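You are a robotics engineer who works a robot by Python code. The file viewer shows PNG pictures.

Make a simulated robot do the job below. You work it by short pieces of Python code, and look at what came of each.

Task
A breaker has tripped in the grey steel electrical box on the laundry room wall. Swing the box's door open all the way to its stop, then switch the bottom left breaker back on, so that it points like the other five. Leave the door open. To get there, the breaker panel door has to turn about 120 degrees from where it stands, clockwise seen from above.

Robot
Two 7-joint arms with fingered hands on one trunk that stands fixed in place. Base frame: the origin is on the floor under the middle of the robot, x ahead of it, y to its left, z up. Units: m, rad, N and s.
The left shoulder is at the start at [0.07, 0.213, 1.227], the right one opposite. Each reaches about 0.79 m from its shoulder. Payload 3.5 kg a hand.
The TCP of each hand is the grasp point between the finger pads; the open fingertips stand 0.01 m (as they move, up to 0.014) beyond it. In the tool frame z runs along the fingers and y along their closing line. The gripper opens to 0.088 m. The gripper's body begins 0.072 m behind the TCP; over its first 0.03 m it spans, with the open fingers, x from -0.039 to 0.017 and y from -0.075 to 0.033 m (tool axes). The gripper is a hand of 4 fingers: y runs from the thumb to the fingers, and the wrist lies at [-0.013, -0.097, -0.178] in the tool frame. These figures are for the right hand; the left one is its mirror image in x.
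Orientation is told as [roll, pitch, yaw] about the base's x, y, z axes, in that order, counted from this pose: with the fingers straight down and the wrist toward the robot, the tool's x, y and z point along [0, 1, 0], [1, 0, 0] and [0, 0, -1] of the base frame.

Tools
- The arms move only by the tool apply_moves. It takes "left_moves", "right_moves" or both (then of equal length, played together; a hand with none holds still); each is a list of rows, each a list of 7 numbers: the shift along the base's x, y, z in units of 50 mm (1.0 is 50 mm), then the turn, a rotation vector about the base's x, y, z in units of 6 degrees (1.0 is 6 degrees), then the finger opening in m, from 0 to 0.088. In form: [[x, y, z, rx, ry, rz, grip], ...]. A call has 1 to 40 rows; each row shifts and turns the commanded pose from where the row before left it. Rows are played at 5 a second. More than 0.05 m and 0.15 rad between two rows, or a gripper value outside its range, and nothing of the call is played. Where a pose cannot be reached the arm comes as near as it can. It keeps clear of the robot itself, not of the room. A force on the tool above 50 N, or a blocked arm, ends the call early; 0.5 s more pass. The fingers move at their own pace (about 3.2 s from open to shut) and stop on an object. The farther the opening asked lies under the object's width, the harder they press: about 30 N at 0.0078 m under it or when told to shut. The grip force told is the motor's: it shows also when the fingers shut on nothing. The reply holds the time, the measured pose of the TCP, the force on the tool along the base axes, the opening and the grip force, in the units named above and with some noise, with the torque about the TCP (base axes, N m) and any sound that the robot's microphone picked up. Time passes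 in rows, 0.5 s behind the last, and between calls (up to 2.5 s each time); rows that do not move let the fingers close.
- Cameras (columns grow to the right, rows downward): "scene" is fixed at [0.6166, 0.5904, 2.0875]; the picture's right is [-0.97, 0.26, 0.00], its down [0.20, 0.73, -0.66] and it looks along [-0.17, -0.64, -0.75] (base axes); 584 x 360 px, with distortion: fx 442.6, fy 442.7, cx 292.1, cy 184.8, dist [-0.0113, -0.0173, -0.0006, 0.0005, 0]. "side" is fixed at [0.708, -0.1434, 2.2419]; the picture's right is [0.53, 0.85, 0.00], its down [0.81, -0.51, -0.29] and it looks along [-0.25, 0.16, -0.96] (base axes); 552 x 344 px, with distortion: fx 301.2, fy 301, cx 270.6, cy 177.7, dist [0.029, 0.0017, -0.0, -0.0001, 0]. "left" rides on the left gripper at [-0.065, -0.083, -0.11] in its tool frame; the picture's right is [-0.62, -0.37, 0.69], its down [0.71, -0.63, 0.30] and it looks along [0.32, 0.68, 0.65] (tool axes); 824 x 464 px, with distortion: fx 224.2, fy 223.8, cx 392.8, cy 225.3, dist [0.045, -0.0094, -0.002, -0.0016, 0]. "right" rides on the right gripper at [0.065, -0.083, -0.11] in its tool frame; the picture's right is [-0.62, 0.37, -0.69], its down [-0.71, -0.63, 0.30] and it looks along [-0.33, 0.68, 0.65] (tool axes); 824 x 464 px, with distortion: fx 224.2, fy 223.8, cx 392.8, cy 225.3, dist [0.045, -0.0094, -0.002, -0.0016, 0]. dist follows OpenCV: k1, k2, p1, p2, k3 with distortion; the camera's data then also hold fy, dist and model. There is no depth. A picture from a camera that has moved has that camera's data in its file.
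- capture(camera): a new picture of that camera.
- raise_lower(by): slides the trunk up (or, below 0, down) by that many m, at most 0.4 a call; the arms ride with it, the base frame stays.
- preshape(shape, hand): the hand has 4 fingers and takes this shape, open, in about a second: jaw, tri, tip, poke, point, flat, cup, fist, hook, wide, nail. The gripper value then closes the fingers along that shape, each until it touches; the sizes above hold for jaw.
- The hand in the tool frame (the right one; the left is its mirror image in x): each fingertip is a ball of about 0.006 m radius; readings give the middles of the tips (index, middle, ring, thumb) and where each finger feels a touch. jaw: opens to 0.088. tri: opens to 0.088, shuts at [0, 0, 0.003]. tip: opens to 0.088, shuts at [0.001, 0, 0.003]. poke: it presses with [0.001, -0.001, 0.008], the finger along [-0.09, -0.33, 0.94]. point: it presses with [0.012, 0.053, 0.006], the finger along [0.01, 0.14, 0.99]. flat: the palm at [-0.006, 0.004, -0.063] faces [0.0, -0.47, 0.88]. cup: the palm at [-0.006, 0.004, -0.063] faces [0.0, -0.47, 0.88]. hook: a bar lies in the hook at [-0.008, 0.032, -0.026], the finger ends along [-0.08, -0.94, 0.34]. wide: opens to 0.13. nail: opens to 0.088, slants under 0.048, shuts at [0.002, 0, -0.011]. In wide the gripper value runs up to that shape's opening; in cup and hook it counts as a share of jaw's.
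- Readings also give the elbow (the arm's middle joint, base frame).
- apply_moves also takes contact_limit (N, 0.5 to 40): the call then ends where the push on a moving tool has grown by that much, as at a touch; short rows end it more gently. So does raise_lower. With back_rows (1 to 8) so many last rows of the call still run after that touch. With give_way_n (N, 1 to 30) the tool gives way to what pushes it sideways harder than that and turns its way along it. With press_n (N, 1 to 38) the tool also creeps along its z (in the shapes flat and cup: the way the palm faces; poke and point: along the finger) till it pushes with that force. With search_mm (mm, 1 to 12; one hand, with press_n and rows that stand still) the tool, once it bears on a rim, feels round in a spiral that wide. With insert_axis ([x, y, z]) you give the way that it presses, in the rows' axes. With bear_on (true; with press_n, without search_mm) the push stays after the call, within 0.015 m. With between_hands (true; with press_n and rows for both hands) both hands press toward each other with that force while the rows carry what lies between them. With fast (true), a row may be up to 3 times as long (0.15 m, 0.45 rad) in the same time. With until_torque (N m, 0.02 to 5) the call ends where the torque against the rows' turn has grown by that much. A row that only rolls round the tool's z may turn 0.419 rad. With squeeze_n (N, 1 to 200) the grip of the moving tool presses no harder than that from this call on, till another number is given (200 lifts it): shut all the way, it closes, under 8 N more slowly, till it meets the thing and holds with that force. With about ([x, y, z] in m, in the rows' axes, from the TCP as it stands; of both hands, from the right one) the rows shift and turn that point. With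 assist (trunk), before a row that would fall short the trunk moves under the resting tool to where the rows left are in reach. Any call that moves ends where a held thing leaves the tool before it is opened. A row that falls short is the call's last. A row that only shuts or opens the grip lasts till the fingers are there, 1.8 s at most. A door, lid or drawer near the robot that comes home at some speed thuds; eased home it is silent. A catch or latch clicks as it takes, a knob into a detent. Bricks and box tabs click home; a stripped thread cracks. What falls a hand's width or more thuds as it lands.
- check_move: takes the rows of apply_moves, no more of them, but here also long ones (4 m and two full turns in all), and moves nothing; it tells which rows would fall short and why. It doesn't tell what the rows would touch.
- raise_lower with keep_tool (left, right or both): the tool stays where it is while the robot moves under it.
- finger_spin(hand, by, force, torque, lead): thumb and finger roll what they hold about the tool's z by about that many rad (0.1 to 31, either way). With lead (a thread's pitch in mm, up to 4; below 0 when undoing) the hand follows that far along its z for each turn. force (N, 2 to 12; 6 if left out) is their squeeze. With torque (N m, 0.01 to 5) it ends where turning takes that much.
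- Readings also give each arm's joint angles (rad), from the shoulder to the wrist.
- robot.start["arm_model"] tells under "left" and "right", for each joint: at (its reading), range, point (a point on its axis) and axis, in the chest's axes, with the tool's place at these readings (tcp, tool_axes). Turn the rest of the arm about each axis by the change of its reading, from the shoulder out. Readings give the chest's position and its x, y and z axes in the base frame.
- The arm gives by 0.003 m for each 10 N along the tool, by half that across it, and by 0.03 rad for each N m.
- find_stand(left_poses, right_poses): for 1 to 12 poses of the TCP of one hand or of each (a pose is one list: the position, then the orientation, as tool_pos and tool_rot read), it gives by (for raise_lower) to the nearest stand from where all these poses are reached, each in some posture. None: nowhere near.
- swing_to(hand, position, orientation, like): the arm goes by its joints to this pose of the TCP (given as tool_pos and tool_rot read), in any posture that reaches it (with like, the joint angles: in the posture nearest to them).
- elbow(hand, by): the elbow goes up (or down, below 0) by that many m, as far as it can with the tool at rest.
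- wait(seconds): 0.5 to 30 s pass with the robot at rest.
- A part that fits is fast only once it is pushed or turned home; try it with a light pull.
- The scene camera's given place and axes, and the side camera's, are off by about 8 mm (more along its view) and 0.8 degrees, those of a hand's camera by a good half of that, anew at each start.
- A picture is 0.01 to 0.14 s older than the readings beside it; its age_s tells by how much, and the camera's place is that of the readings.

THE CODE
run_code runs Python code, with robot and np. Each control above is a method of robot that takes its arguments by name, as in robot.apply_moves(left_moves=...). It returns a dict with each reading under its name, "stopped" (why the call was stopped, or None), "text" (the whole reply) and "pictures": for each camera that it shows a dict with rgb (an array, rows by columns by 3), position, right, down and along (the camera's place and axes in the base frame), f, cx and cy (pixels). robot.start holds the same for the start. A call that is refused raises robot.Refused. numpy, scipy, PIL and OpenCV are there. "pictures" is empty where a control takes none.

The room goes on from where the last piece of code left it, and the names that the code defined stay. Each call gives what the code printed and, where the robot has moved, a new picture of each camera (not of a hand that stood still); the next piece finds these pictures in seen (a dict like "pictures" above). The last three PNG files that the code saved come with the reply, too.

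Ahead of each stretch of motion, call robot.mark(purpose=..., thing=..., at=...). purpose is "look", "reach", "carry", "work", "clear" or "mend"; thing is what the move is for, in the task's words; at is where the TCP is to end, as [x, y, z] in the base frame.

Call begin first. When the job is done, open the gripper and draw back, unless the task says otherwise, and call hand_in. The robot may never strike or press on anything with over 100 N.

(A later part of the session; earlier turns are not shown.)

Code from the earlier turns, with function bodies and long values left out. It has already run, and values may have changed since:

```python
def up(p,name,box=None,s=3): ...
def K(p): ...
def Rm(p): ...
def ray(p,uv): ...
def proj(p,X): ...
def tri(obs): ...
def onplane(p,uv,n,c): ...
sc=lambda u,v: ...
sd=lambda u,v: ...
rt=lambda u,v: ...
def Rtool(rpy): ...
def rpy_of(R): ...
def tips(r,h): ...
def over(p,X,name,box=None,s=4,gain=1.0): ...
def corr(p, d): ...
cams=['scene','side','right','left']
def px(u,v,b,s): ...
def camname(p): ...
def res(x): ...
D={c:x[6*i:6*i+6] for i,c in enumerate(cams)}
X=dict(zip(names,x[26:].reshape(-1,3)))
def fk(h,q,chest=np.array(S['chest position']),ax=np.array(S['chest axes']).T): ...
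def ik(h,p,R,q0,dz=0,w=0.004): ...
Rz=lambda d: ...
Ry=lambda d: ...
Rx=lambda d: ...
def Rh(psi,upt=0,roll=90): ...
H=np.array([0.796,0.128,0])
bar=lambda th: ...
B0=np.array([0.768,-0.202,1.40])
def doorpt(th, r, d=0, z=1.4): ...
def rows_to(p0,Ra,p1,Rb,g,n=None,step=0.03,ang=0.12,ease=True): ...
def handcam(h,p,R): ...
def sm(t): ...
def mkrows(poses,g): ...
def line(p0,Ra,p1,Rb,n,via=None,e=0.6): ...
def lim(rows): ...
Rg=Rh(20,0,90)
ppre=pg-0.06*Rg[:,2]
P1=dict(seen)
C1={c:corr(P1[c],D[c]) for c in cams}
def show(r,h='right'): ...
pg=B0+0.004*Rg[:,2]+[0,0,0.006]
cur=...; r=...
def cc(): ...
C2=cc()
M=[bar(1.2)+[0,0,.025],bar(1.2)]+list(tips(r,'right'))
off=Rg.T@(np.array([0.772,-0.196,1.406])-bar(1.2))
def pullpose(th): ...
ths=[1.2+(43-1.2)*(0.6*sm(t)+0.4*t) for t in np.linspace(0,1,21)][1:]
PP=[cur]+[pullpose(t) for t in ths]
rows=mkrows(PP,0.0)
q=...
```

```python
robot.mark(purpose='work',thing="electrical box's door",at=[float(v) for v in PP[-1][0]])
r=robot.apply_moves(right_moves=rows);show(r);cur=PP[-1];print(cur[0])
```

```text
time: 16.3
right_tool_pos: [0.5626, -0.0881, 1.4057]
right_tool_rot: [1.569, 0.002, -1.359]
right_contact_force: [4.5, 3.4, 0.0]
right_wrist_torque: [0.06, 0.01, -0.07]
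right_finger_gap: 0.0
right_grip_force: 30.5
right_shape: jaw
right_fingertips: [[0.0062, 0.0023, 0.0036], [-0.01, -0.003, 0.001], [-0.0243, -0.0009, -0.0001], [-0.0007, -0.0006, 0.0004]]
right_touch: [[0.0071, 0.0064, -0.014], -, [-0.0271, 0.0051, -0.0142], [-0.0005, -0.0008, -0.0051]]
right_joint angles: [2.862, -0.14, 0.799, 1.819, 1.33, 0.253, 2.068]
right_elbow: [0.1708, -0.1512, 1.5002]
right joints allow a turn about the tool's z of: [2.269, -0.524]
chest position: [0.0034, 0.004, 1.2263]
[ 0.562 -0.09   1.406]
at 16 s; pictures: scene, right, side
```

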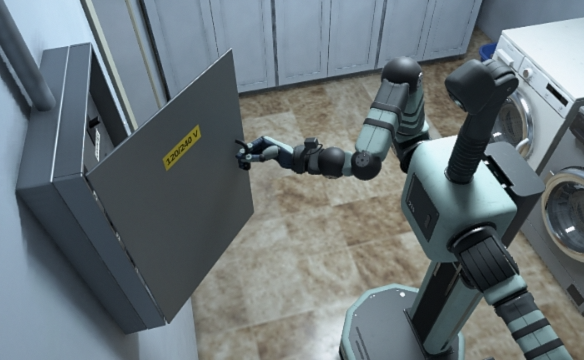

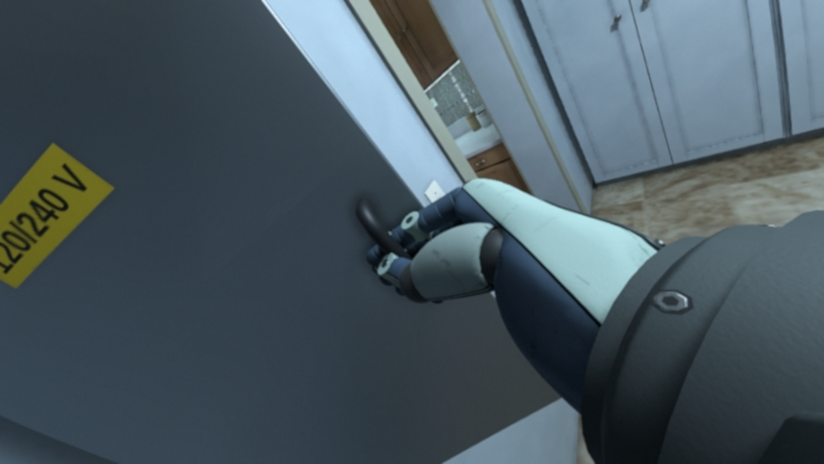

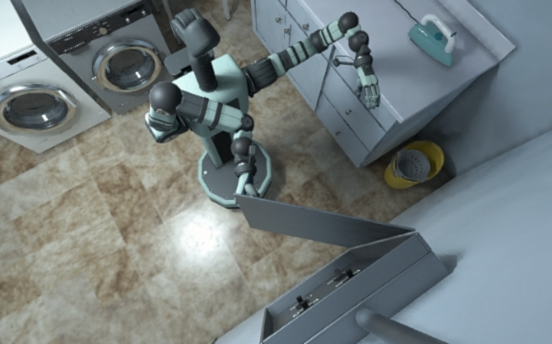

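```python
C3=cc();r3=r
def corners(th): return [H+Rz(-th)@(X[k]-H) for k in('TL','TR','BR','BL')]
M=corners(43)+[bar(43)]+list(tips(r,'right'))
over(C3['scene'],M,'a.png',(60,30,290,340),4,1.5)
over(C3['side'],M,'b.png',(220,165,450,344),6,1.5)
over(C3['right'],M,'c.png',(320,170,470,320),7,2.2)
print(tri([(C3['scene'],(231.5,48)),(C3['side'],(235.5,194.5))]))
```

```text
(array([ 0.547, -0.129,  1.65 ]), [array([-0.7,  0.3]), array([-0.4, -0.5])])
at 16 s; pictures: a.png, b.png, c.png
```

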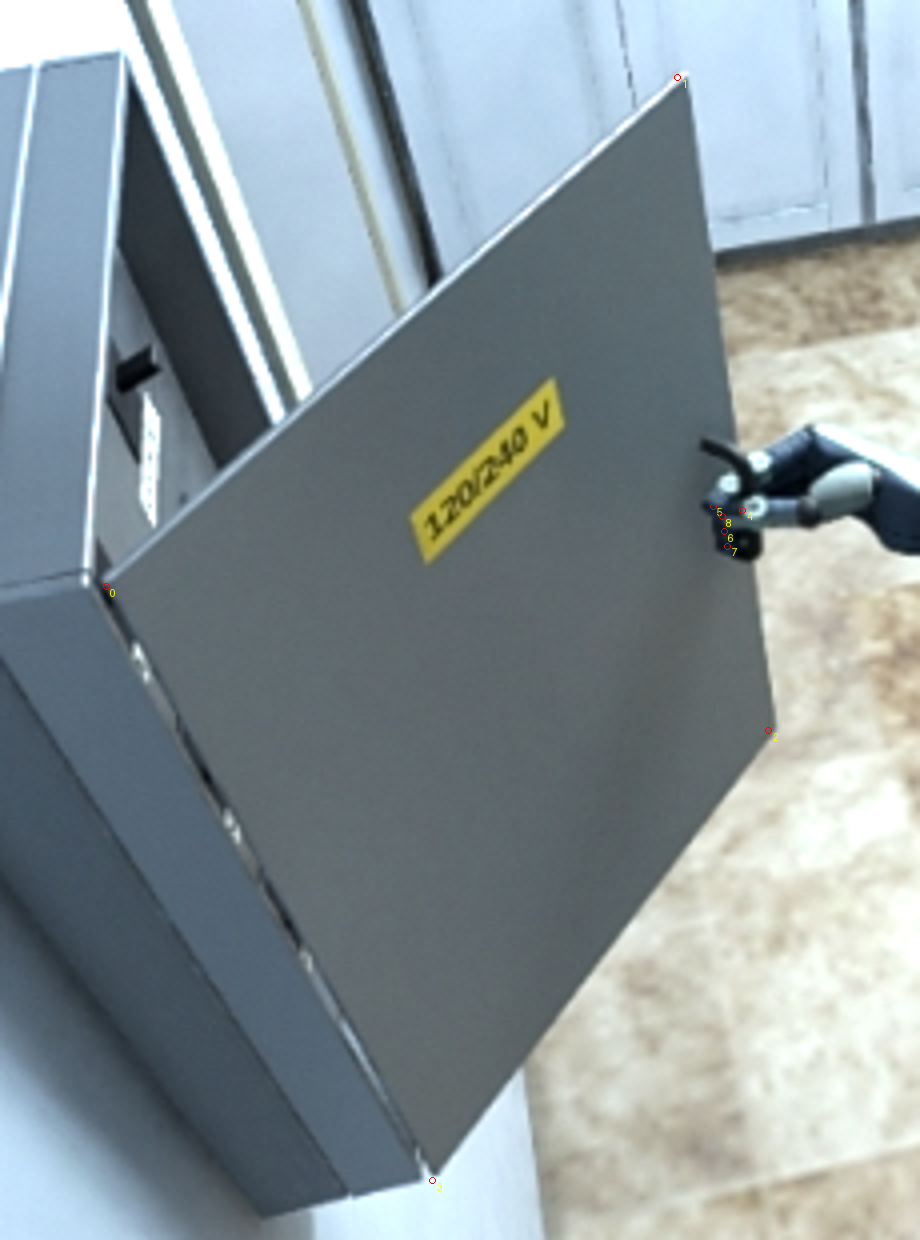

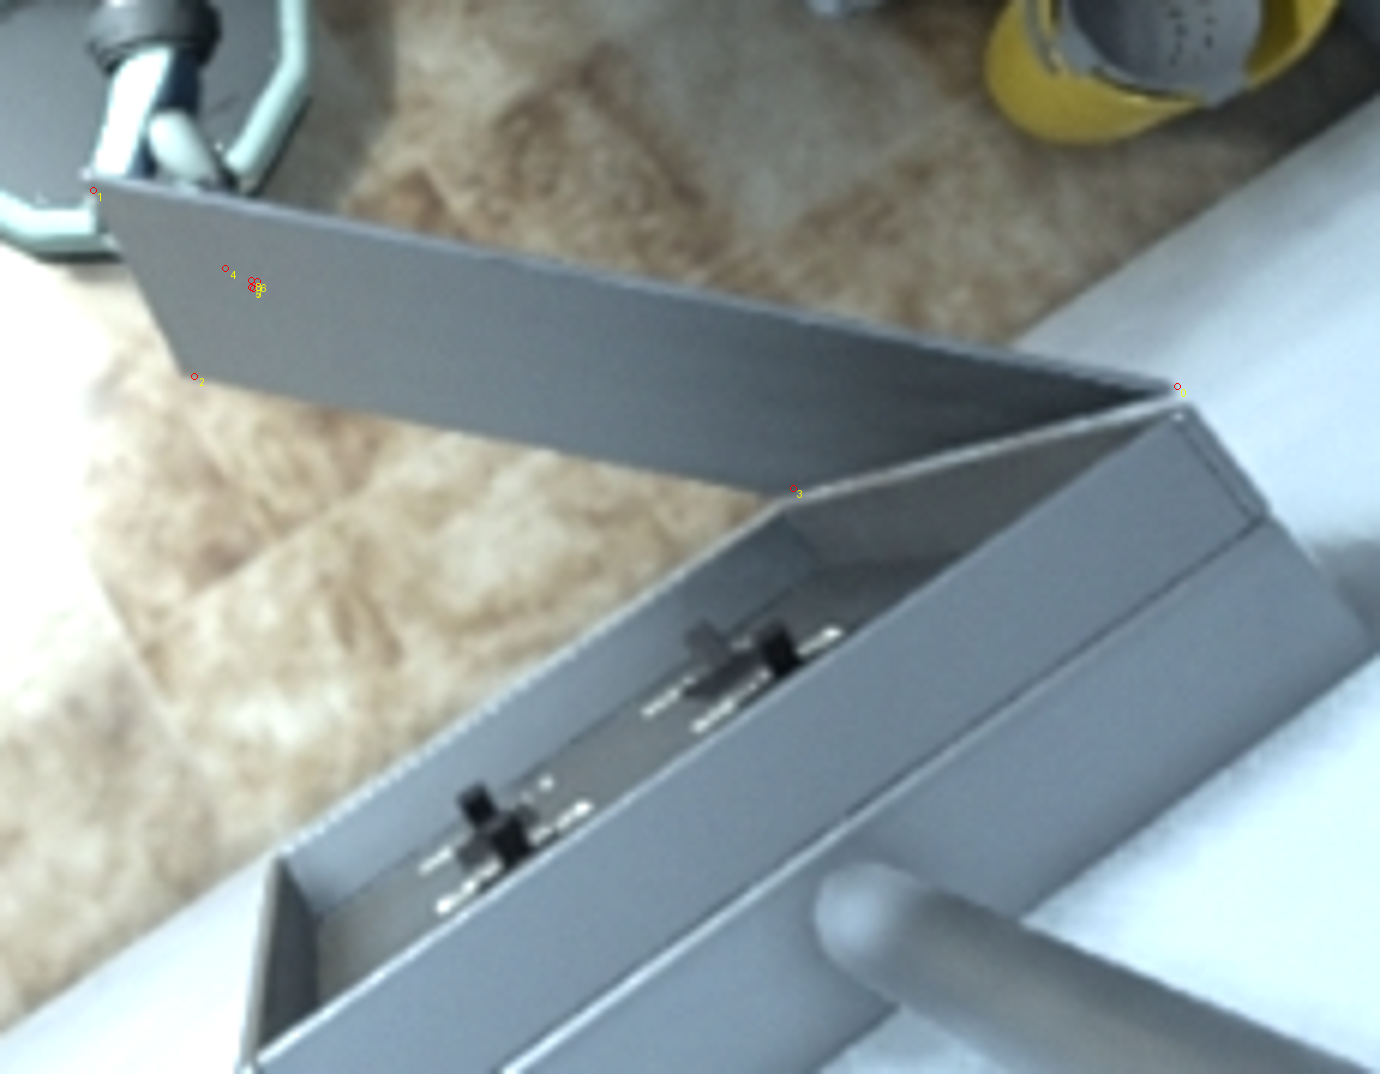

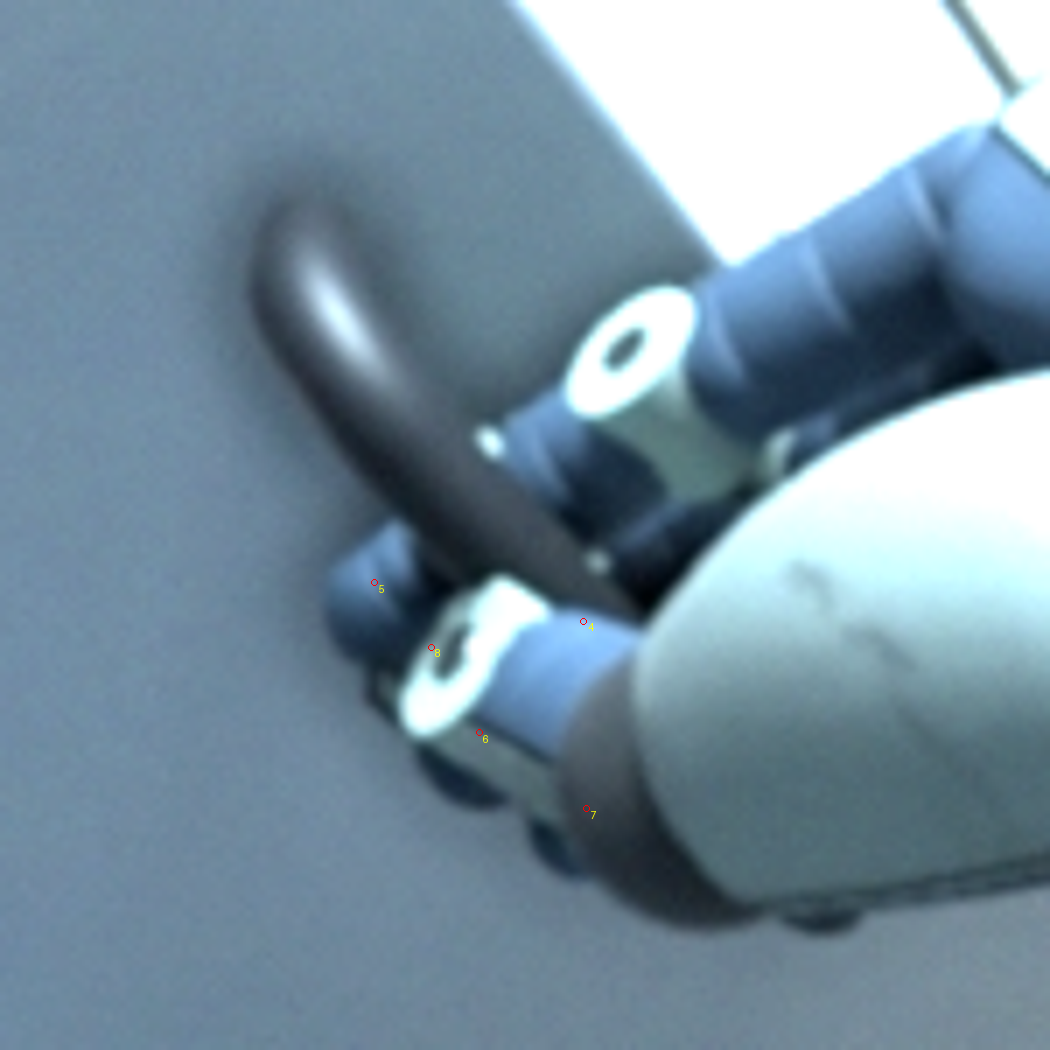

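```python
from scipy.interpolate import PchipInterpolator
th0=43.7
v=Rz(th0)@(cur[0]-H);r0,d0=-v[1],v[0];print(r0,d0)
# row, r, d, z, psi, opening
W=np.array([[0,r0,d0,1.406,12,0.028],
[2,r0+.001,d0-.003,1.406,12,0.028],
[6,r0+.006,-0.033,1.406,12,0.028],
[11,0.378,-0.033,1.406,20,0.028],
[15,0.400,0.005,1.40,38,0.012],
[19,0.372,0.042,1.39,56,0.0],
[24,0.315,0.028,1.38,72,0.0]])
f=PchipInterpolator(W[:,0],W[:,1:]);w=f(np.arange(25))
PP=[(doorpt(th0,a[0],a[1],a[2]),Rh(a[3],0,90)) for a in w];PP[0]=cur
g=[0.028]*12+[0.0]*12
rows=mkrows(PP,g);t=robot.check_move(right_moves=rows)['text'];print(lim(rows),t)
if t.startswith('every'):
    robot.mark(purpose='reach',thing="inner face of the electrical box's door",at=[float(v) for v in PP[-1][0]])
    r=robot.apply_moves(right_moves=rows);show(r);cur=PP[-1];print(cur[0])
```

```text
0.31961266961258533 -0.01823459334878541
(24, np.float64(0.015158047729994267), np.float64(0.08997735912407889)) every row is in reach
right fingertips at the last pose, as now bent (base frame): [[0.6, -0.117, 1.386], [0.594, -0.117, 1.37], [0.596, -0.118, 1.356], [0.597, -0.119, 1.379]]
time: 21.7
right_tool_pos: [0.5981, -0.1191, 1.3798]
right_tool_rot: [1.573, 0.001, -0.319]
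right_contact_force: [-0.5, 0.0, -0.3]
right_wrist_torque: [0.01, -0.02, -0.01]
right_finger_gap: 0.0
right_grip_force: 3.0
right_shape: jaw
right_fingertips: [[0.0058, -0.0004, 0.0026], [-0.0094, 0.003, 0.0032], [-0.0225, 0.0018, 0.0003], [-0.0015, -0.0067, 0.0031]]
right_joint angles: [2.36, 0.956, 1.038, 1.829, 0.094, 0.126, 0.45]
right_elbow: [0.2148, -0.4383, 1.3499]
right joints allow a turn about the tool's z of: [2.443, -1.92]
chest position: [0.0027, 0.0012, 1.2264]
[ 0.599 -0.119  1.38 ]
at 22 s; pictures: scene, right, side
```

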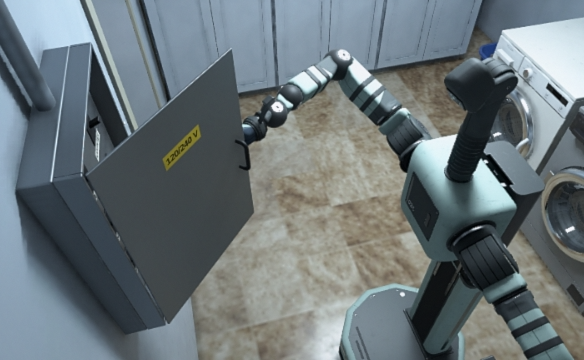

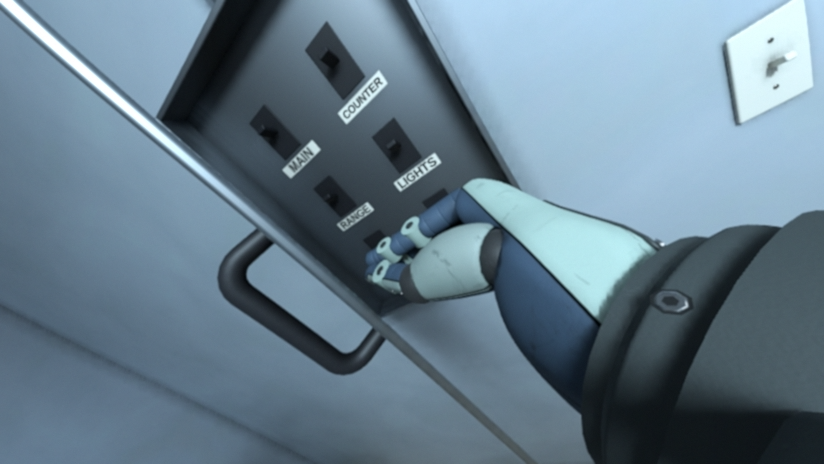

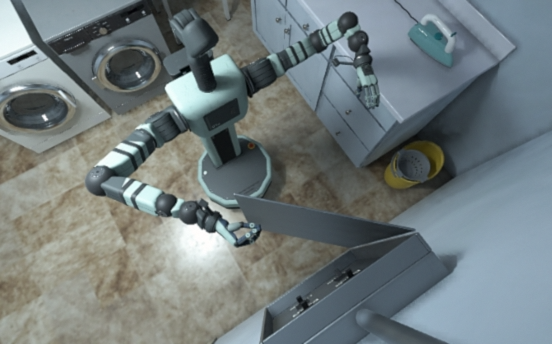

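```python
C4=cc();r4=r
fpsi=PchipInterpolator([40.8,70,100,125],[72,80,80,76]);fr=PchipInterpolator([40.8,80,125],[0.316,0.306,0.305])
pushpose=lambda th:(doorpt(th,float(fr(th)),0.012,1.38),Rh(float(fpsi(th)),0,90))
sp=np.array([1,1.5,1.5,2]+[2.8]*21+[2.2,1.8,1.4,1.0]);ths=40.8+np.cumsum(sp);print(ths[-1])
PP=[cur]+[pushpose(t) for t in ths];rows=mkrows(PP,0.0)
PQ=[pushpose(t) for t in np.arange(ths[-1],124.5,0.7)];rows2=mkrows(PQ,0.0)
t=robot.check_move(right_moves=rows+mkrows([PQ[0],PQ[-1]],0.0))['text'];print(lim(rows),t)
if t.startswith('every'):
    robot.mark(purpose='work',thing="electrical box's door",at=[float(v) for v in pushpose(120)[0]])
    r=robot.apply_moves(right_moves=rows);show(r);print(PP[-1][0])
    if r['stopped'] is None and np.linalg.norm(r['right_contact_force'])<6:
        r=robot.apply_moves(right_moves=rows2,contact_limit=5);show(r)
```

```text
111.99999999999999
(29, np.float64(0.015316543065868108), np.float64(0.01876162597057649)) every row is in reach
right fingertips at the last pose, as now bent (base frame): [[0.535, 0.291, 1.385], [0.537, 0.291, 1.371], [0.537, 0.288, 1.357], [0.529, 0.293, 1.379]]
time: 28.1
right_tool_pos: [0.5074, 0.2319, 1.3796]
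right_tool_rot: [1.57, 0.004, -0.198]
right_contact_force: [-0.4, 0.2, 1.0]
right_wrist_torque: [0.02, 0.01, 0.0]
right_finger_gap: 0.0
right_grip_force: 2.6
right_shape: jaw
right_fingertips: [[0.0061, 0.0007, 0.0033], [-0.0094, 0.003, 0.0032], [-0.0225, 0.0018, 0.0003], [-0.0005, -0.0053, 0.0021]]
right_joint angles: [2.375, 0.033, 1.267, 1.641, 0.38, 0.581, 1.011]
right_elbow: [0.282, -0.1954, 1.434]
right joints allow a turn about the tool's z of: [3.142, -0.873]
chest position: [0.0023, 0.0041, 1.227]
[0.509 0.231 1.38 ]
time: 31.3
right_tool_pos: [0.5253, 0.2683, 1.3788]
right_tool_rot: [1.574, -0.003, -0.224]
right_contact_force: [-1.0, -2.7, 0.4]
right_wrist_torque: [0.0, 0.01, 0.02]
right_finger_gap: 0.0
right_grip_force: 2.2
right_shape: jaw
right_fingertips: [[0.0052, -0.0008, 0.0031], [-0.0094, 0.003, 0.0032], [-0.0225, 0.0018, 0.0003], [-0.0022, -0.0063, 0.0014]]
right_touch: [[0.0018, 0.0014, 0.0066], -, -, -]
right_joint angles: [2.337, -0.113, 1.267, 1.438, 0.398, 0.553, 1.004]
right_elbow: [0.2829, -0.1524, 1.4183]
right joints allow a turn about the tool's z of: [1.222, -0.524]
chest position: [0.0015, 0.0033, 1.2269]
stopped in row 14 (right hand): the force on the tool changed by as much as was asked; the commanded pose now lies on the row's line, as far along as the tool got
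at 31 s; pictures: scene, right, side
```

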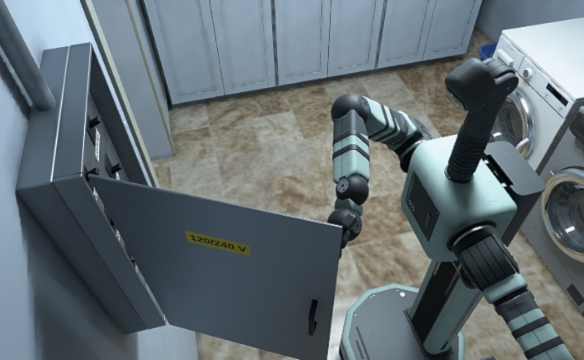

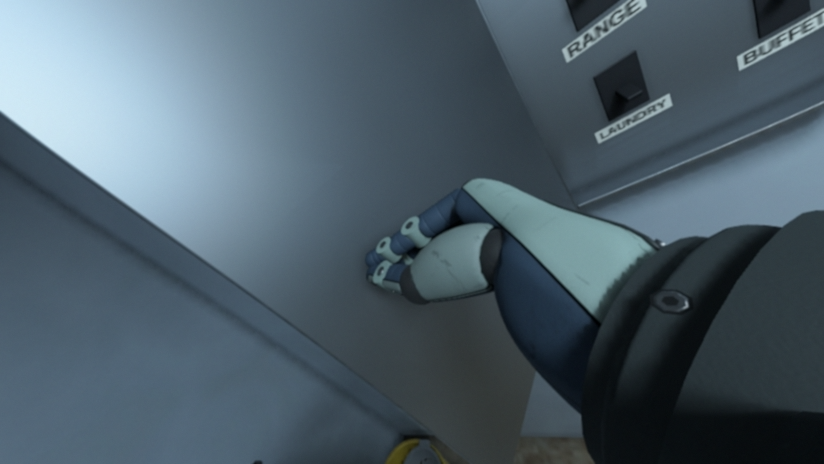

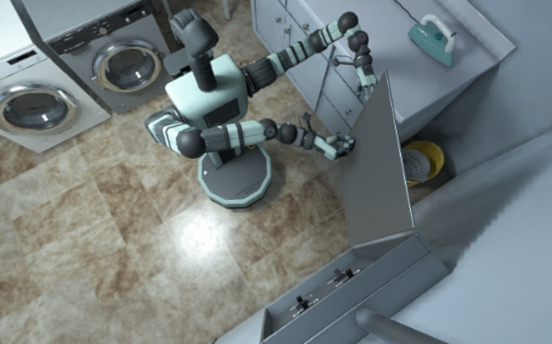

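```python
C5=cc();r5=r
L=robot.capture(camera='left')['pictures']['left'];C5['left']=corr(L,D['left'])
Xc,e=tri([(C5['scene'],(342,225.5)),(C5['side'],(386,69))]);print(Xc,e)
ang=lambda p:(-np.degrees(np.arctan2(p[1]-H[1],p[0]-H[0])-np.arctan2(X['TR'][1]-H[1],X['TR'][0]-H[0])))%360
print(ang(Xc))
def gam(p,g=0.6):
    q=dict(p);q['rgb']=255*(np.asarray(p['rgb'])/255.)**g;return q
over(gam(C5['right']),[],'a.png',(550,0,824,170),5,1.3)
over(gam(C4['right']),[],'b.png',(230,0,480,260),4.5,1.3)
over(gam(C5['left'],.8),corners(120),'c.png',(200,0,650,260),3,1.1)
```

```text
[0.482 0.305 1.652] [array([-0.6,  0.3]), array([-0.2, -0.3])]
119.00626684725287
at 31 s; pictures: a.png, b.png, c.png
```

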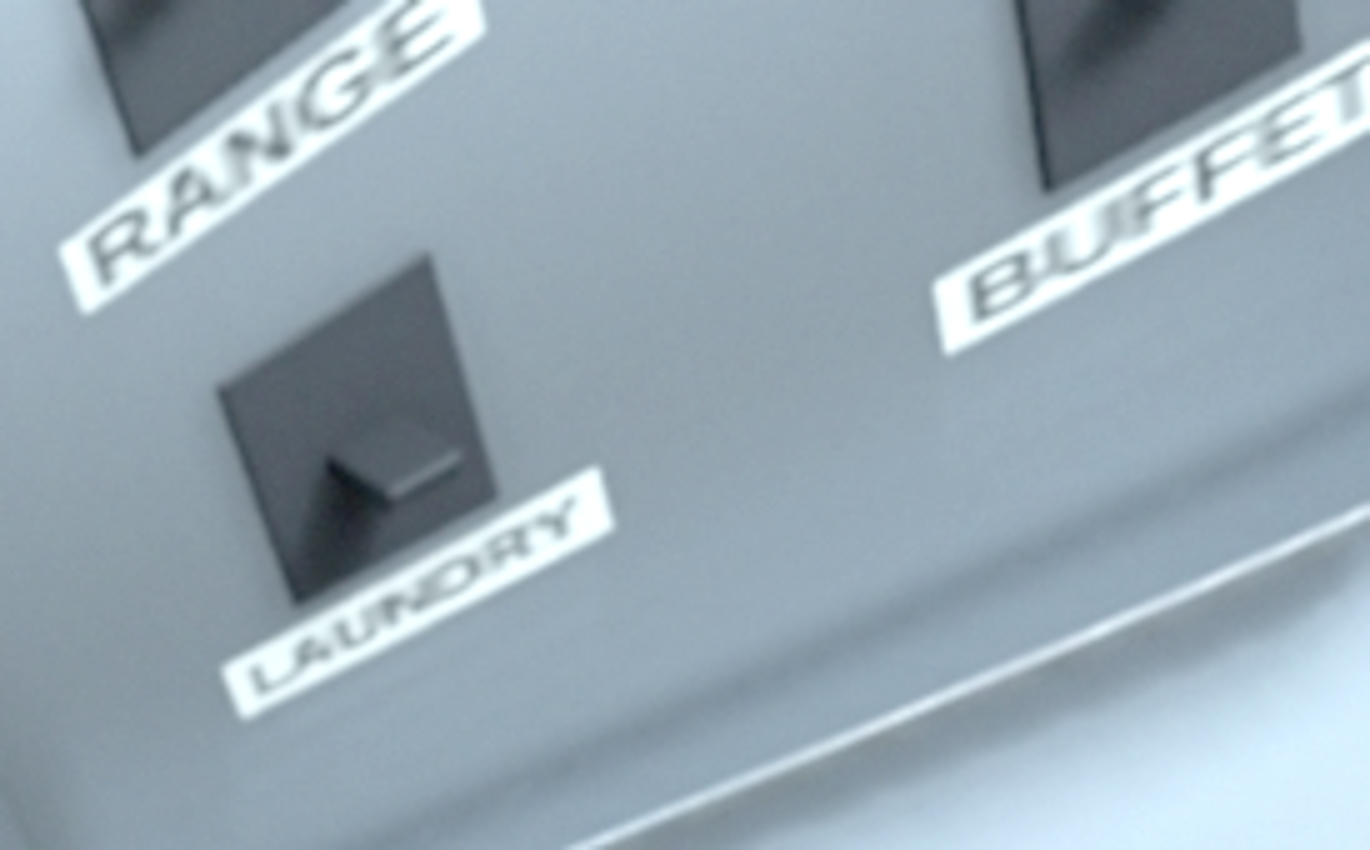

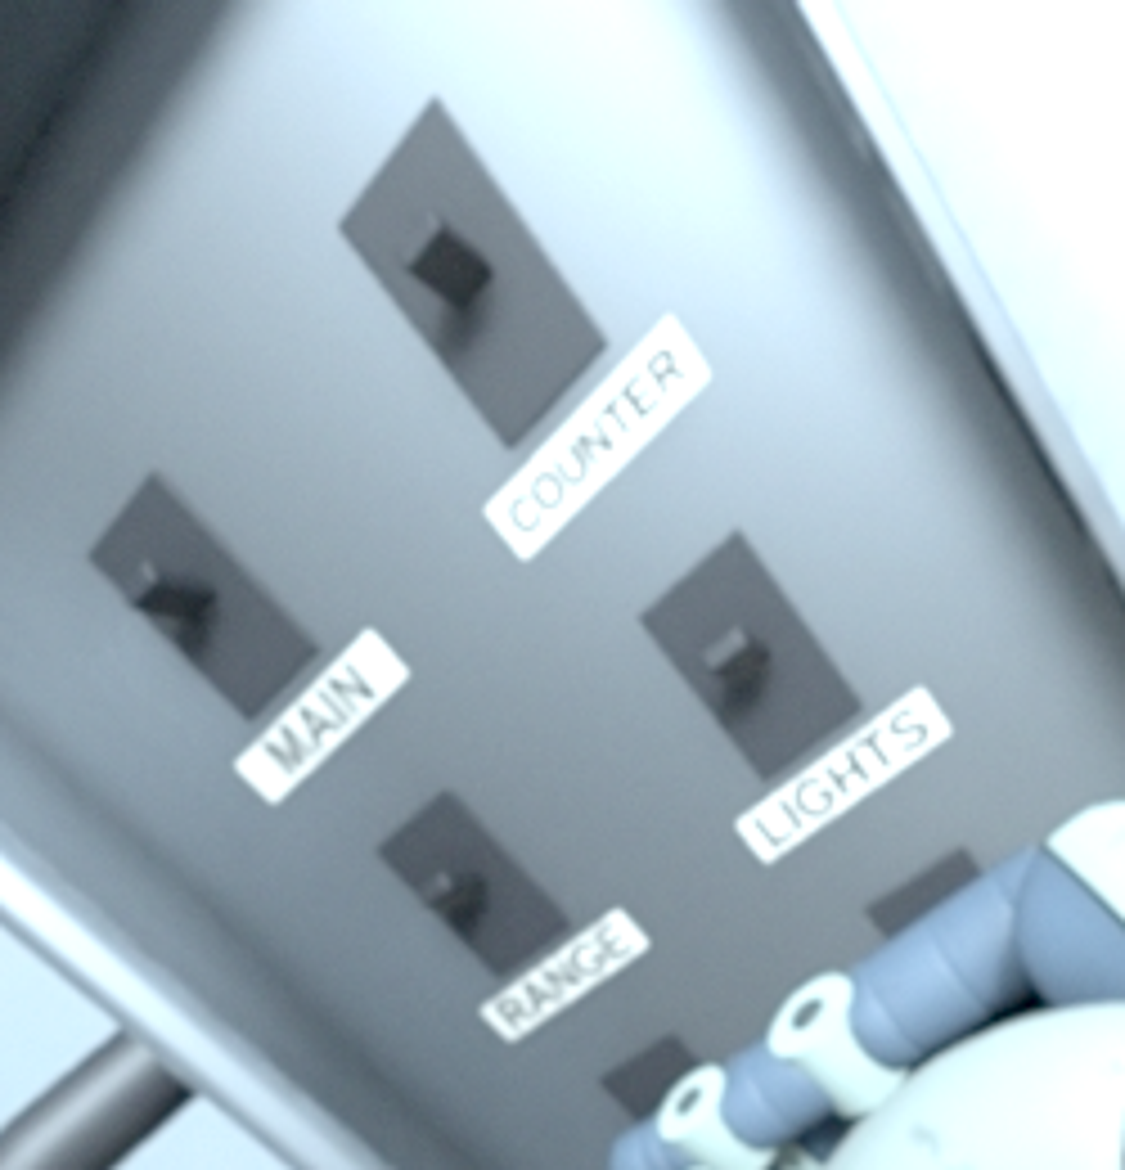

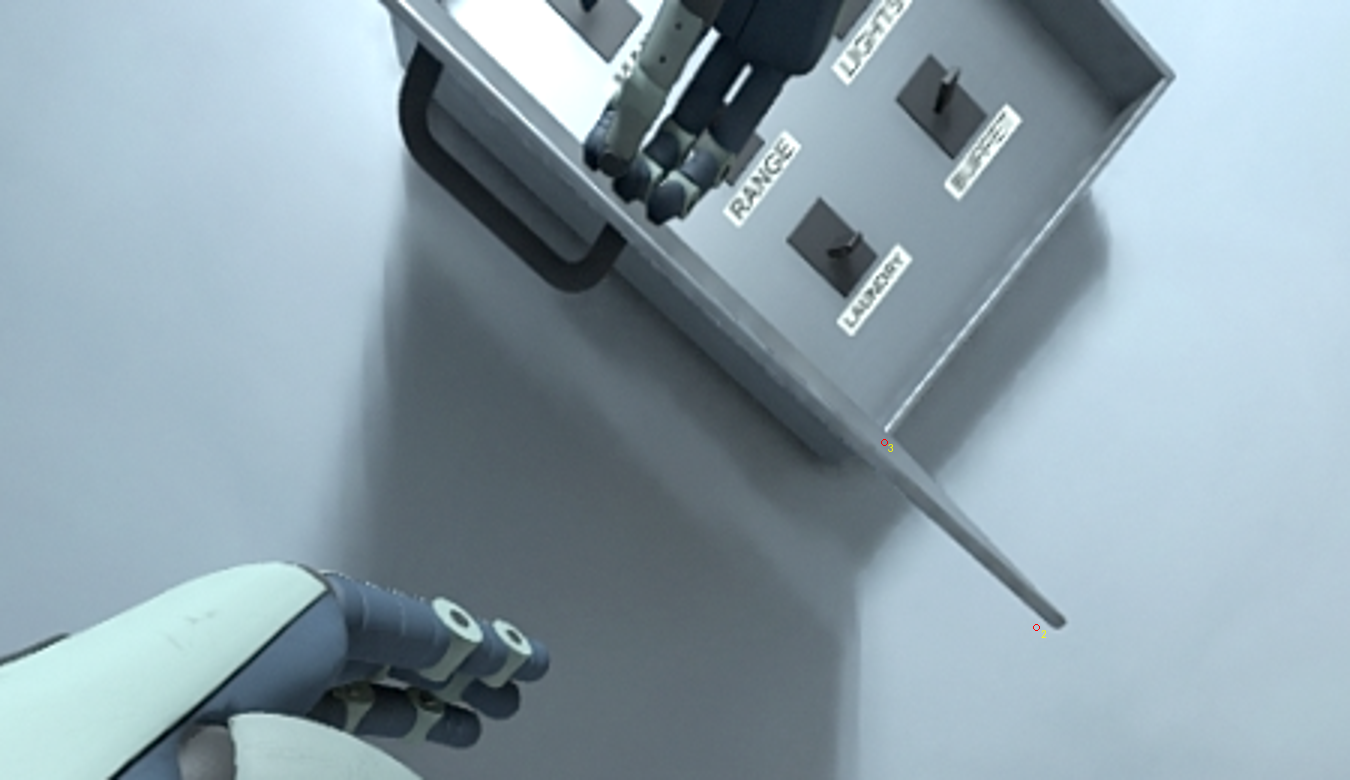

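```python
a5=lambda u,v:(C5['right'],px(u,v,(550,0),5))
a4=lambda u,v:(C4['right'],px(u,v,(230,0),4.5))
l5=lambda u,v:(C5['left'],px(u,v,(200,0),3))
s3=lambda u,v:(C3['side'],px(u,v,(220,165),6))
Q={'pTL':[a5(219,388),a4(600,1081),l5(787,239)],
'pTR':[a5(429,254),a4(671,1034),l5(820,198)],
'pBL':[a5(298,605),l5(846,297)],
'pBR':[a5(499,494),l5(878,256)],
'rangeBL':[a5(86,315),a4(513,1043),l5(739,226)],
'rangeTL':[a5(57,248),a4(479,1013),l5(724,211)],
'rangeBR':[a5(487,30),a4(651,942),l5(801,146)],
'buffTL':[a4(863,910),l5(896,99)],
'buffTR':[a4(963,848),l5(931,54)],
'buffBL':[a5(1047,193),l5(953,157)],
'levertop':[a5(427,475),l5(851,239),s3(697,626)],
'leverL':[a5(393,494),s3(712,618)],'leverR':[a5(461,455),s3(683,637)],
'bufflever':[l5(951,76),s3(468,790)]}
for k,o in Q.items(): print(k,*tri(o))
Xh,e=tri([(C5['scene'],(91,175.5)),(C5['side'],(413.5,230))]);print(Xh,e,np.degrees(np.arctan2(*(Xc-Xh)[[1,0]])))
over(gam(C5['left'],.8),[],'a.png',(450,5,550,120),10,1.3)
over(gam(C5['side'],.8),[],'b.png',(280,255,370,325),13,1.5)
over(gam(C5['scene'],.8),[],'c.png',(75,100,140,200),11,1.5)
```

```text
pTL [0.839 0.041 1.314] [array([-0.4, -0.1]), array([-0.5, -0.4]), array([0.7, 0.1])]
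pTR [ 0.839 -0.001  1.313] [array([-1.3,  0.3]), array([-0.1, -0.2]), array([ 0.5, -0.2])]
pBL [0.839 0.041 1.246] [array([-0.9, -0.1]), array([ 0.4, -0.1])]
pBR [ 0.841 -0.003  1.246] [array([-1.2, -0. ]), array([ 0.5, -0.2])]
rangeBL [0.839 0.06  1.35 ] [array([-0.4,  0.1]), array([-0.9, -0.7]), array([0.9, 0.3])]
rangeTL [0.839 0.061 1.369] [array([-0.1,  0.6]), array([-0.4, -0.4]), array([0.3, 0. ])]
rangeBR [ 0.841 -0.021  1.351] [array([-0.9,  0.1]), array([-0.4, -0.3]), array([0.7, 0. ])]
buffTL [ 0.84  -0.098  1.313] [array([-0.2, -0.2]), array([0.2, 0.1])]
buffTR [ 0.84  -0.141  1.313] [array([-0.3, -0.2]), array([0.3, 0.1])]
buffBL [ 0.836 -0.096  1.248] [array([-1.3,  0.1]), array([ 0.4, -0.3])]
levertop [0.814 0.02  1.273] [array([-1.1, -0.6]), array([ 1.6, -0.8]), array([ 0.8, -0. ])]
leverL [0.813 0.026 1.272] [array([-0.4,  0.1]), array([-0.1,  0. ])]
leverR [0.814 0.011 1.271] [array([ 2.3, -0.7]), array([ 0.6, -0.1])]
bufflever [ 0.815 -0.122  1.29 ] [array([ 1.5, -1.7]), array([1.2, 0.3])]
[0.792 0.126 1.644] [array([-1.9,  0.3]), array([-1.1, -0.9])] 149.88195326228734
at 31 s; pictures: a.png, b.png, c.png
```

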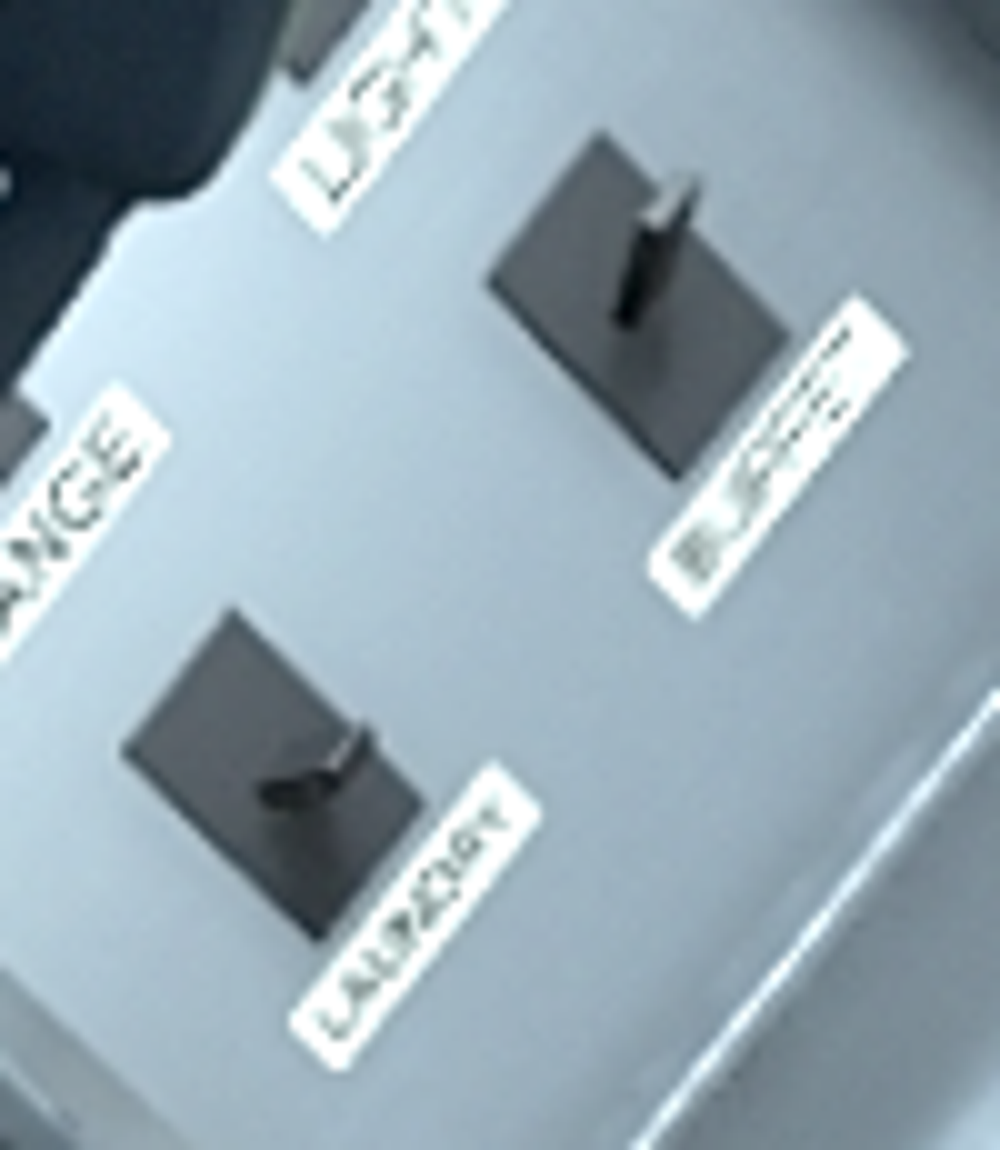

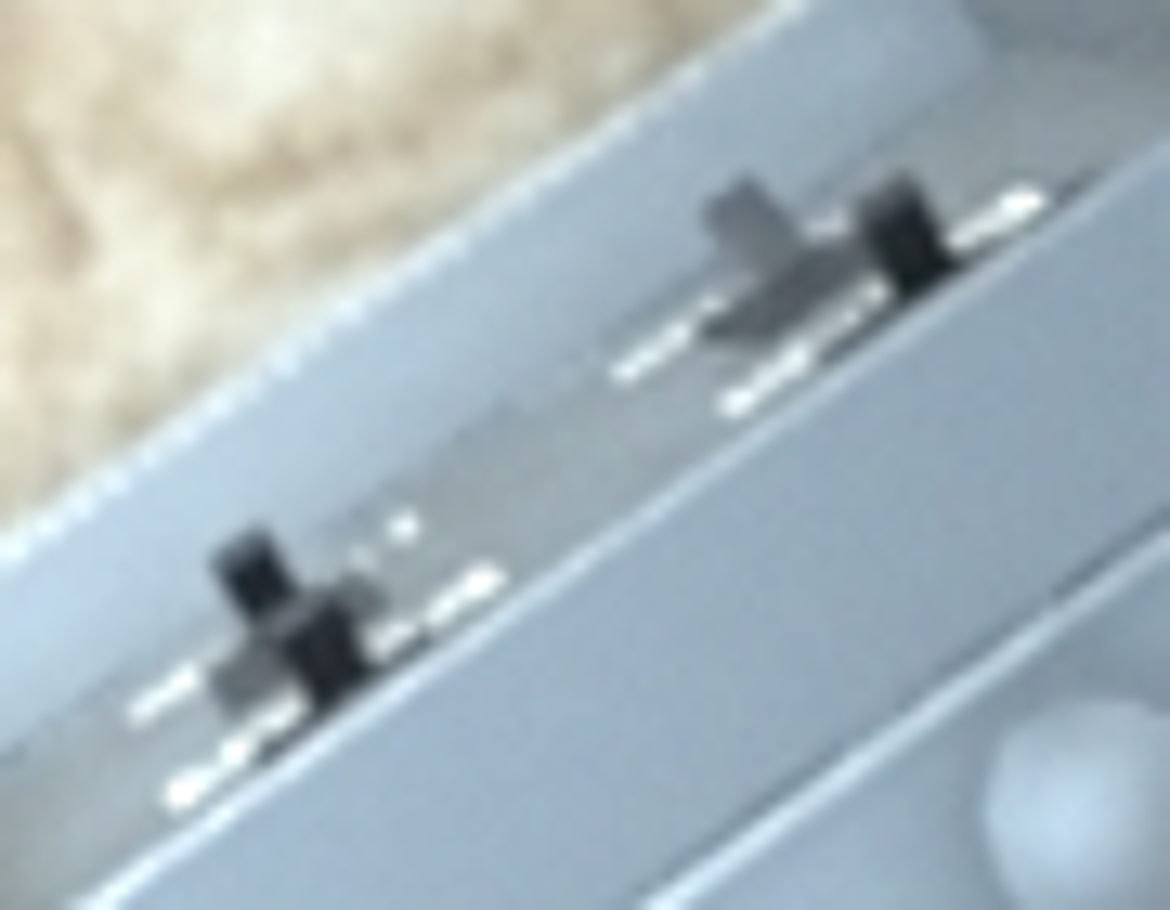

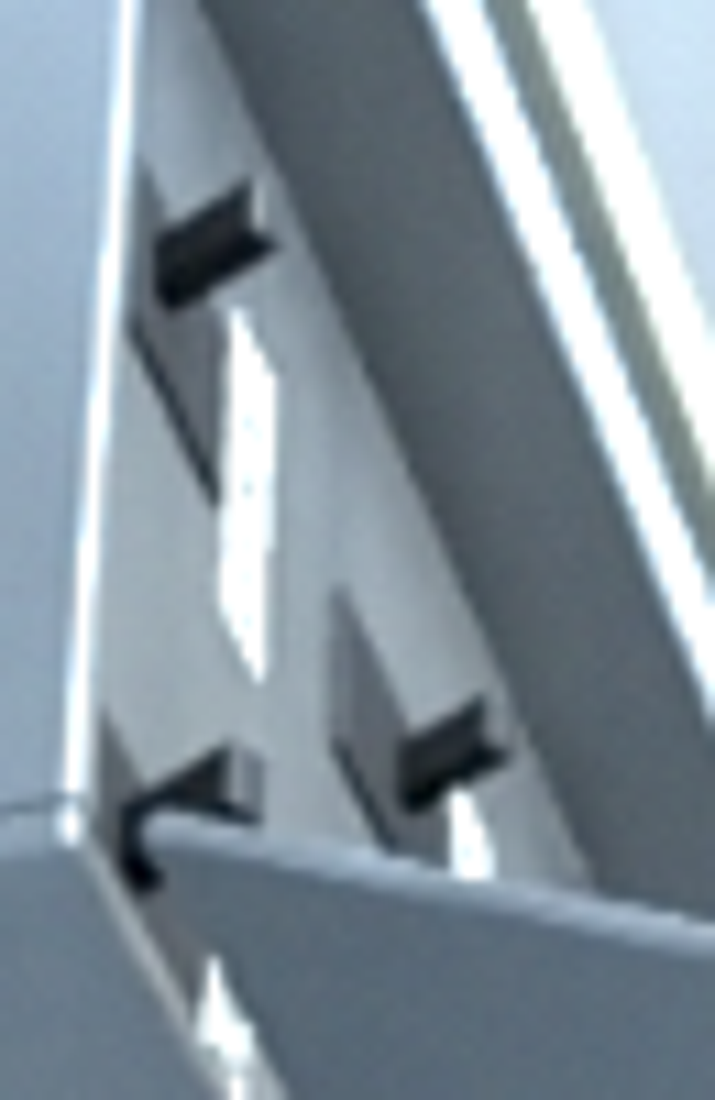

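```python
tp=np.array(r5['right_tool_pos']);tt=min(np.arange(112,124,.02),key=lambda t:np.linalg.norm(pushpose(t)[0]-tp));cur=pushpose(tt);print(tt,cur[0])
tipo=np.array([0.012,0.052,0.0])
under=np.array([0.823,0.020,1.252])
for psi in (20,30,40):
  for upt in (5,12):
    R=Rh(psi,upt,90);p=under-R@tipo;pp=p-0.05*np.array([np.cos(.3),np.sin(.3),0])
    q,e,J=ik('right',p,R,np.array(r['right_joint angles']))
    rows=mkrows(line(*cur,pp,R,18),0)+mkrows(line(pp,R,p,R,4),0)+mkrows(line(p,R,p+[0,0,.03],R,2),0)
    print(psi,upt,p,q,round(e,4),robot.check_move(right_moves=rows)['text'].split('\n')[0])
```

```text
119.65999999999848 [0.525 0.269 1.38 ]
20 5 [0.806 0.069 1.24 ] [ 1.559 -0.401  1.454  0.235 -0.004  0.904  0.139] 0.027 right hand would fall short: row 20, 21, 22 (row 20: joint 2 at its end (1 is at the shoulder); short by 0.005 m and 0.0 rad; no clear posture reaches the last pose from here; with assist the robot looks for a place from which the rows are in reach)
20 12 [0.808 0.07  1.24 ] [ 1.543 -0.401  1.296  0.234 -0.009  0.921  0.33 ] 0.0331 right hand would fall short: row 20, 21, 22 (row 20: joint 2 at its end (1 is at the shoulder); short by 0.013 m and 0.0 rad; no clear posture reaches the last pose from here; with assist the robot looks for a place from which the rows are in reach)
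30 5 [0.798 0.066 1.24 ] [ 1.566 -0.336  1.41   0.291 -0.002  0.754  0.195] 0.0018 every row is in reach
30 12 [0.799 0.066 1.24 ] [ 1.547 -0.374  1.203  0.223 -0.005  0.752  0.445] 0.0079 right hand would fall short: row 22 (row 22: joint 2 at its end (1 is at the shoulder); short by 0.009 m and 0.0 rad; no clear posture reaches the last pose from here; with assist the robot looks for a place from which the rows are in reach)
40 5 [0.79  0.061 1.24 ] [ 1.613 -0.073  1.368  0.711 -0.03   0.738  0.237] 0.0001 every row is in reach
40 12 [0.791 0.061 1.24 ] [ 1.583 -0.135  1.246  0.599 -0.156  0.729  0.348] 0.0001 every row is in reach
at 31 s; pictures: scene, side
```

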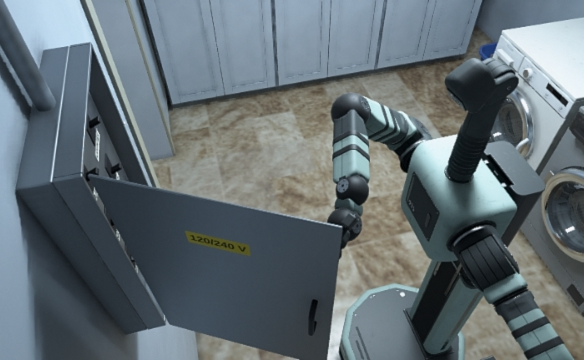

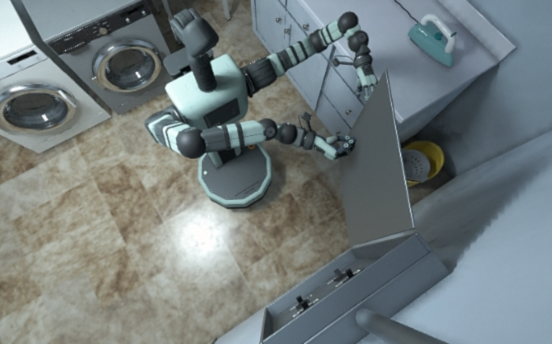

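```python
Rp=Rh(40,8,90);pu=under-Rp@tipo;pp=pu-0.05*np.array([np.cos(.3),np.sin(.3),0])
PP=line(*cur,pp,Rp,16,via=cur[0]+np.array([0.02,-0.15,-0.04]));rows=mkrows(PP,0.0)
t=robot.check_move(right_moves=rows)['text'];print(lim(rows),t)
if t.startswith('every'):
    robot.mark(purpose='reach',thing="bottom left breaker",at=[float(v) for v in pu])
    r=robot.apply_moves(right_moves=rows);show(r);cur=PP[-1];print(cur[0])
    if r['stopped'] is None:
        r=robot.preshape(shape='point',hand='right');show(r)
```

```text
(16, np.float64(0.028995522176224503), np.float64(0.05377458708493224)) every row is in reach
right fingertips at the last pose, as now bent (base frame): [[0.744, 0.049, 1.245], [0.747, 0.049, 1.231], [0.746, 0.048, 1.217], [0.74, 0.054, 1.238]]
time: 35.0
right_tool_pos: [0.7411, 0.0479, 1.2385]
right_tool_rot: [1.706, 0.001, -0.876]
right_contact_force: [0.4, 0.2, 0.0]
right_wrist_torque: [-0.01, 0.03, 0.0]
right_finger_gap: 0.0
right_grip_force: 2.9
right_shape: jaw
right_fingertips: [[0.0064, 0.0008, 0.0023], [-0.0094, 0.003, 0.0032], [-0.0225, 0.0018, 0.0003], [-0.0017, -0.0052, 0.0018]]
right_joint angles: [1.958, -0.049, 0.88, 1.152, 0.372, 0.941, 1.117]
right_elbow: [0.3486, -0.1782, 1.3185]
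right joints allow a turn about the tool's z of: [2.793, -1.92]
chest position: [0.0048, 0.0008, 1.2278]
[0.743 0.046 1.24 ]
time: 36.6
right_tool_pos: [0.7409, 0.0476, 1.2389]
right_tool_rot: [1.706, 0.001, -0.878]
right_contact_force: [-0.3, 0.2, 1.1]
right_wrist_torque: [-0.02, 0.01, 0.01]
right_finger_gap: 0.0
right_grip_force: 0.0
right_shape: point
right_fingertips: [[0.0112, 0.0509, 0.0016], [-0.008, -0.0058, -0.0434], [-0.0215, -0.0094, -0.0494], [0.0169, 0.0278, -0.0224]]
right_joint angles: [1.958, -0.049, 0.881, 1.152, 0.374, 0.941, 1.119]
right_elbow: [0.3486, -0.1782, 1.3185]
chest position: [0.0046, 0.0007, 1.2278]
at 37 s; pictures: scene, right, side
```

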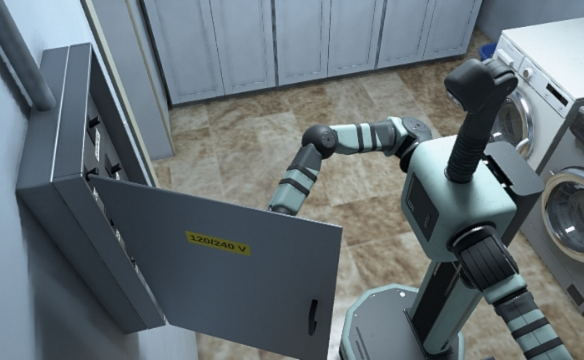

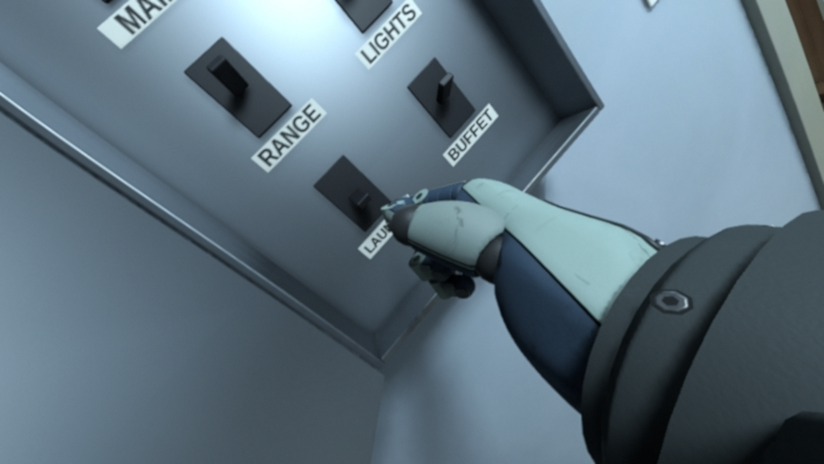

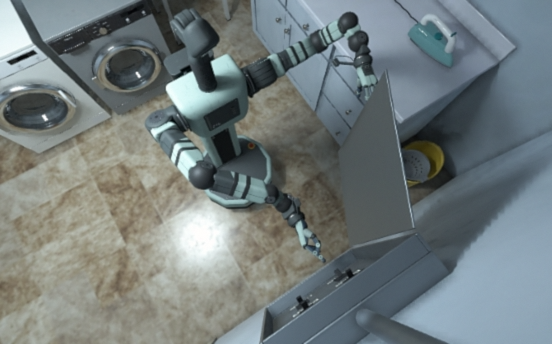

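```python
C6=cc();r6=r
C6['left']=corr(robot.capture(camera='left')['pictures']['left'],D['left'])
def lever(c,a,L=0.026,w=0.0075,t=0.0035):
    d=np.array([-np.cos(a),0,np.sin(a)]);n=np.array([np.sin(a),0,np.cos(a)])
    return [np.array(c)+L*d+s*t*n+[0,k*w,0] for s in(1,-1) for k in(1,-1)]
piv=np.array([0.839,0.0195,1.280])
M=[piv+[0,a*.0215,b*.034] for a in(1,-1) for b in(1,-1)]+lever(piv,-.4)+list(tips(r,'right')[[0,3]])+lever(piv+[0,0,.12],.4)+lever(piv+[0,-.139,0],.4)
print(tips(r,'right'))
over(gam(C6['right']),M,'a.png',(170,20,510,270),4.5,1.2)
over(gam(C6['left'],.8),M,'b.png',(450,5,570,120),9,1.3)
over(gam(C6['side'],.8),M,'c.png',(285,220,370,300),12,1.4)
```

```text
[[0.773 0.008 1.25 ]
 [0.705 0.025 1.225]
 [0.699 0.025 1.211]
 [0.74  0.011 1.253]]
at 37 s; pictures: a.png, b.png, c.png
```

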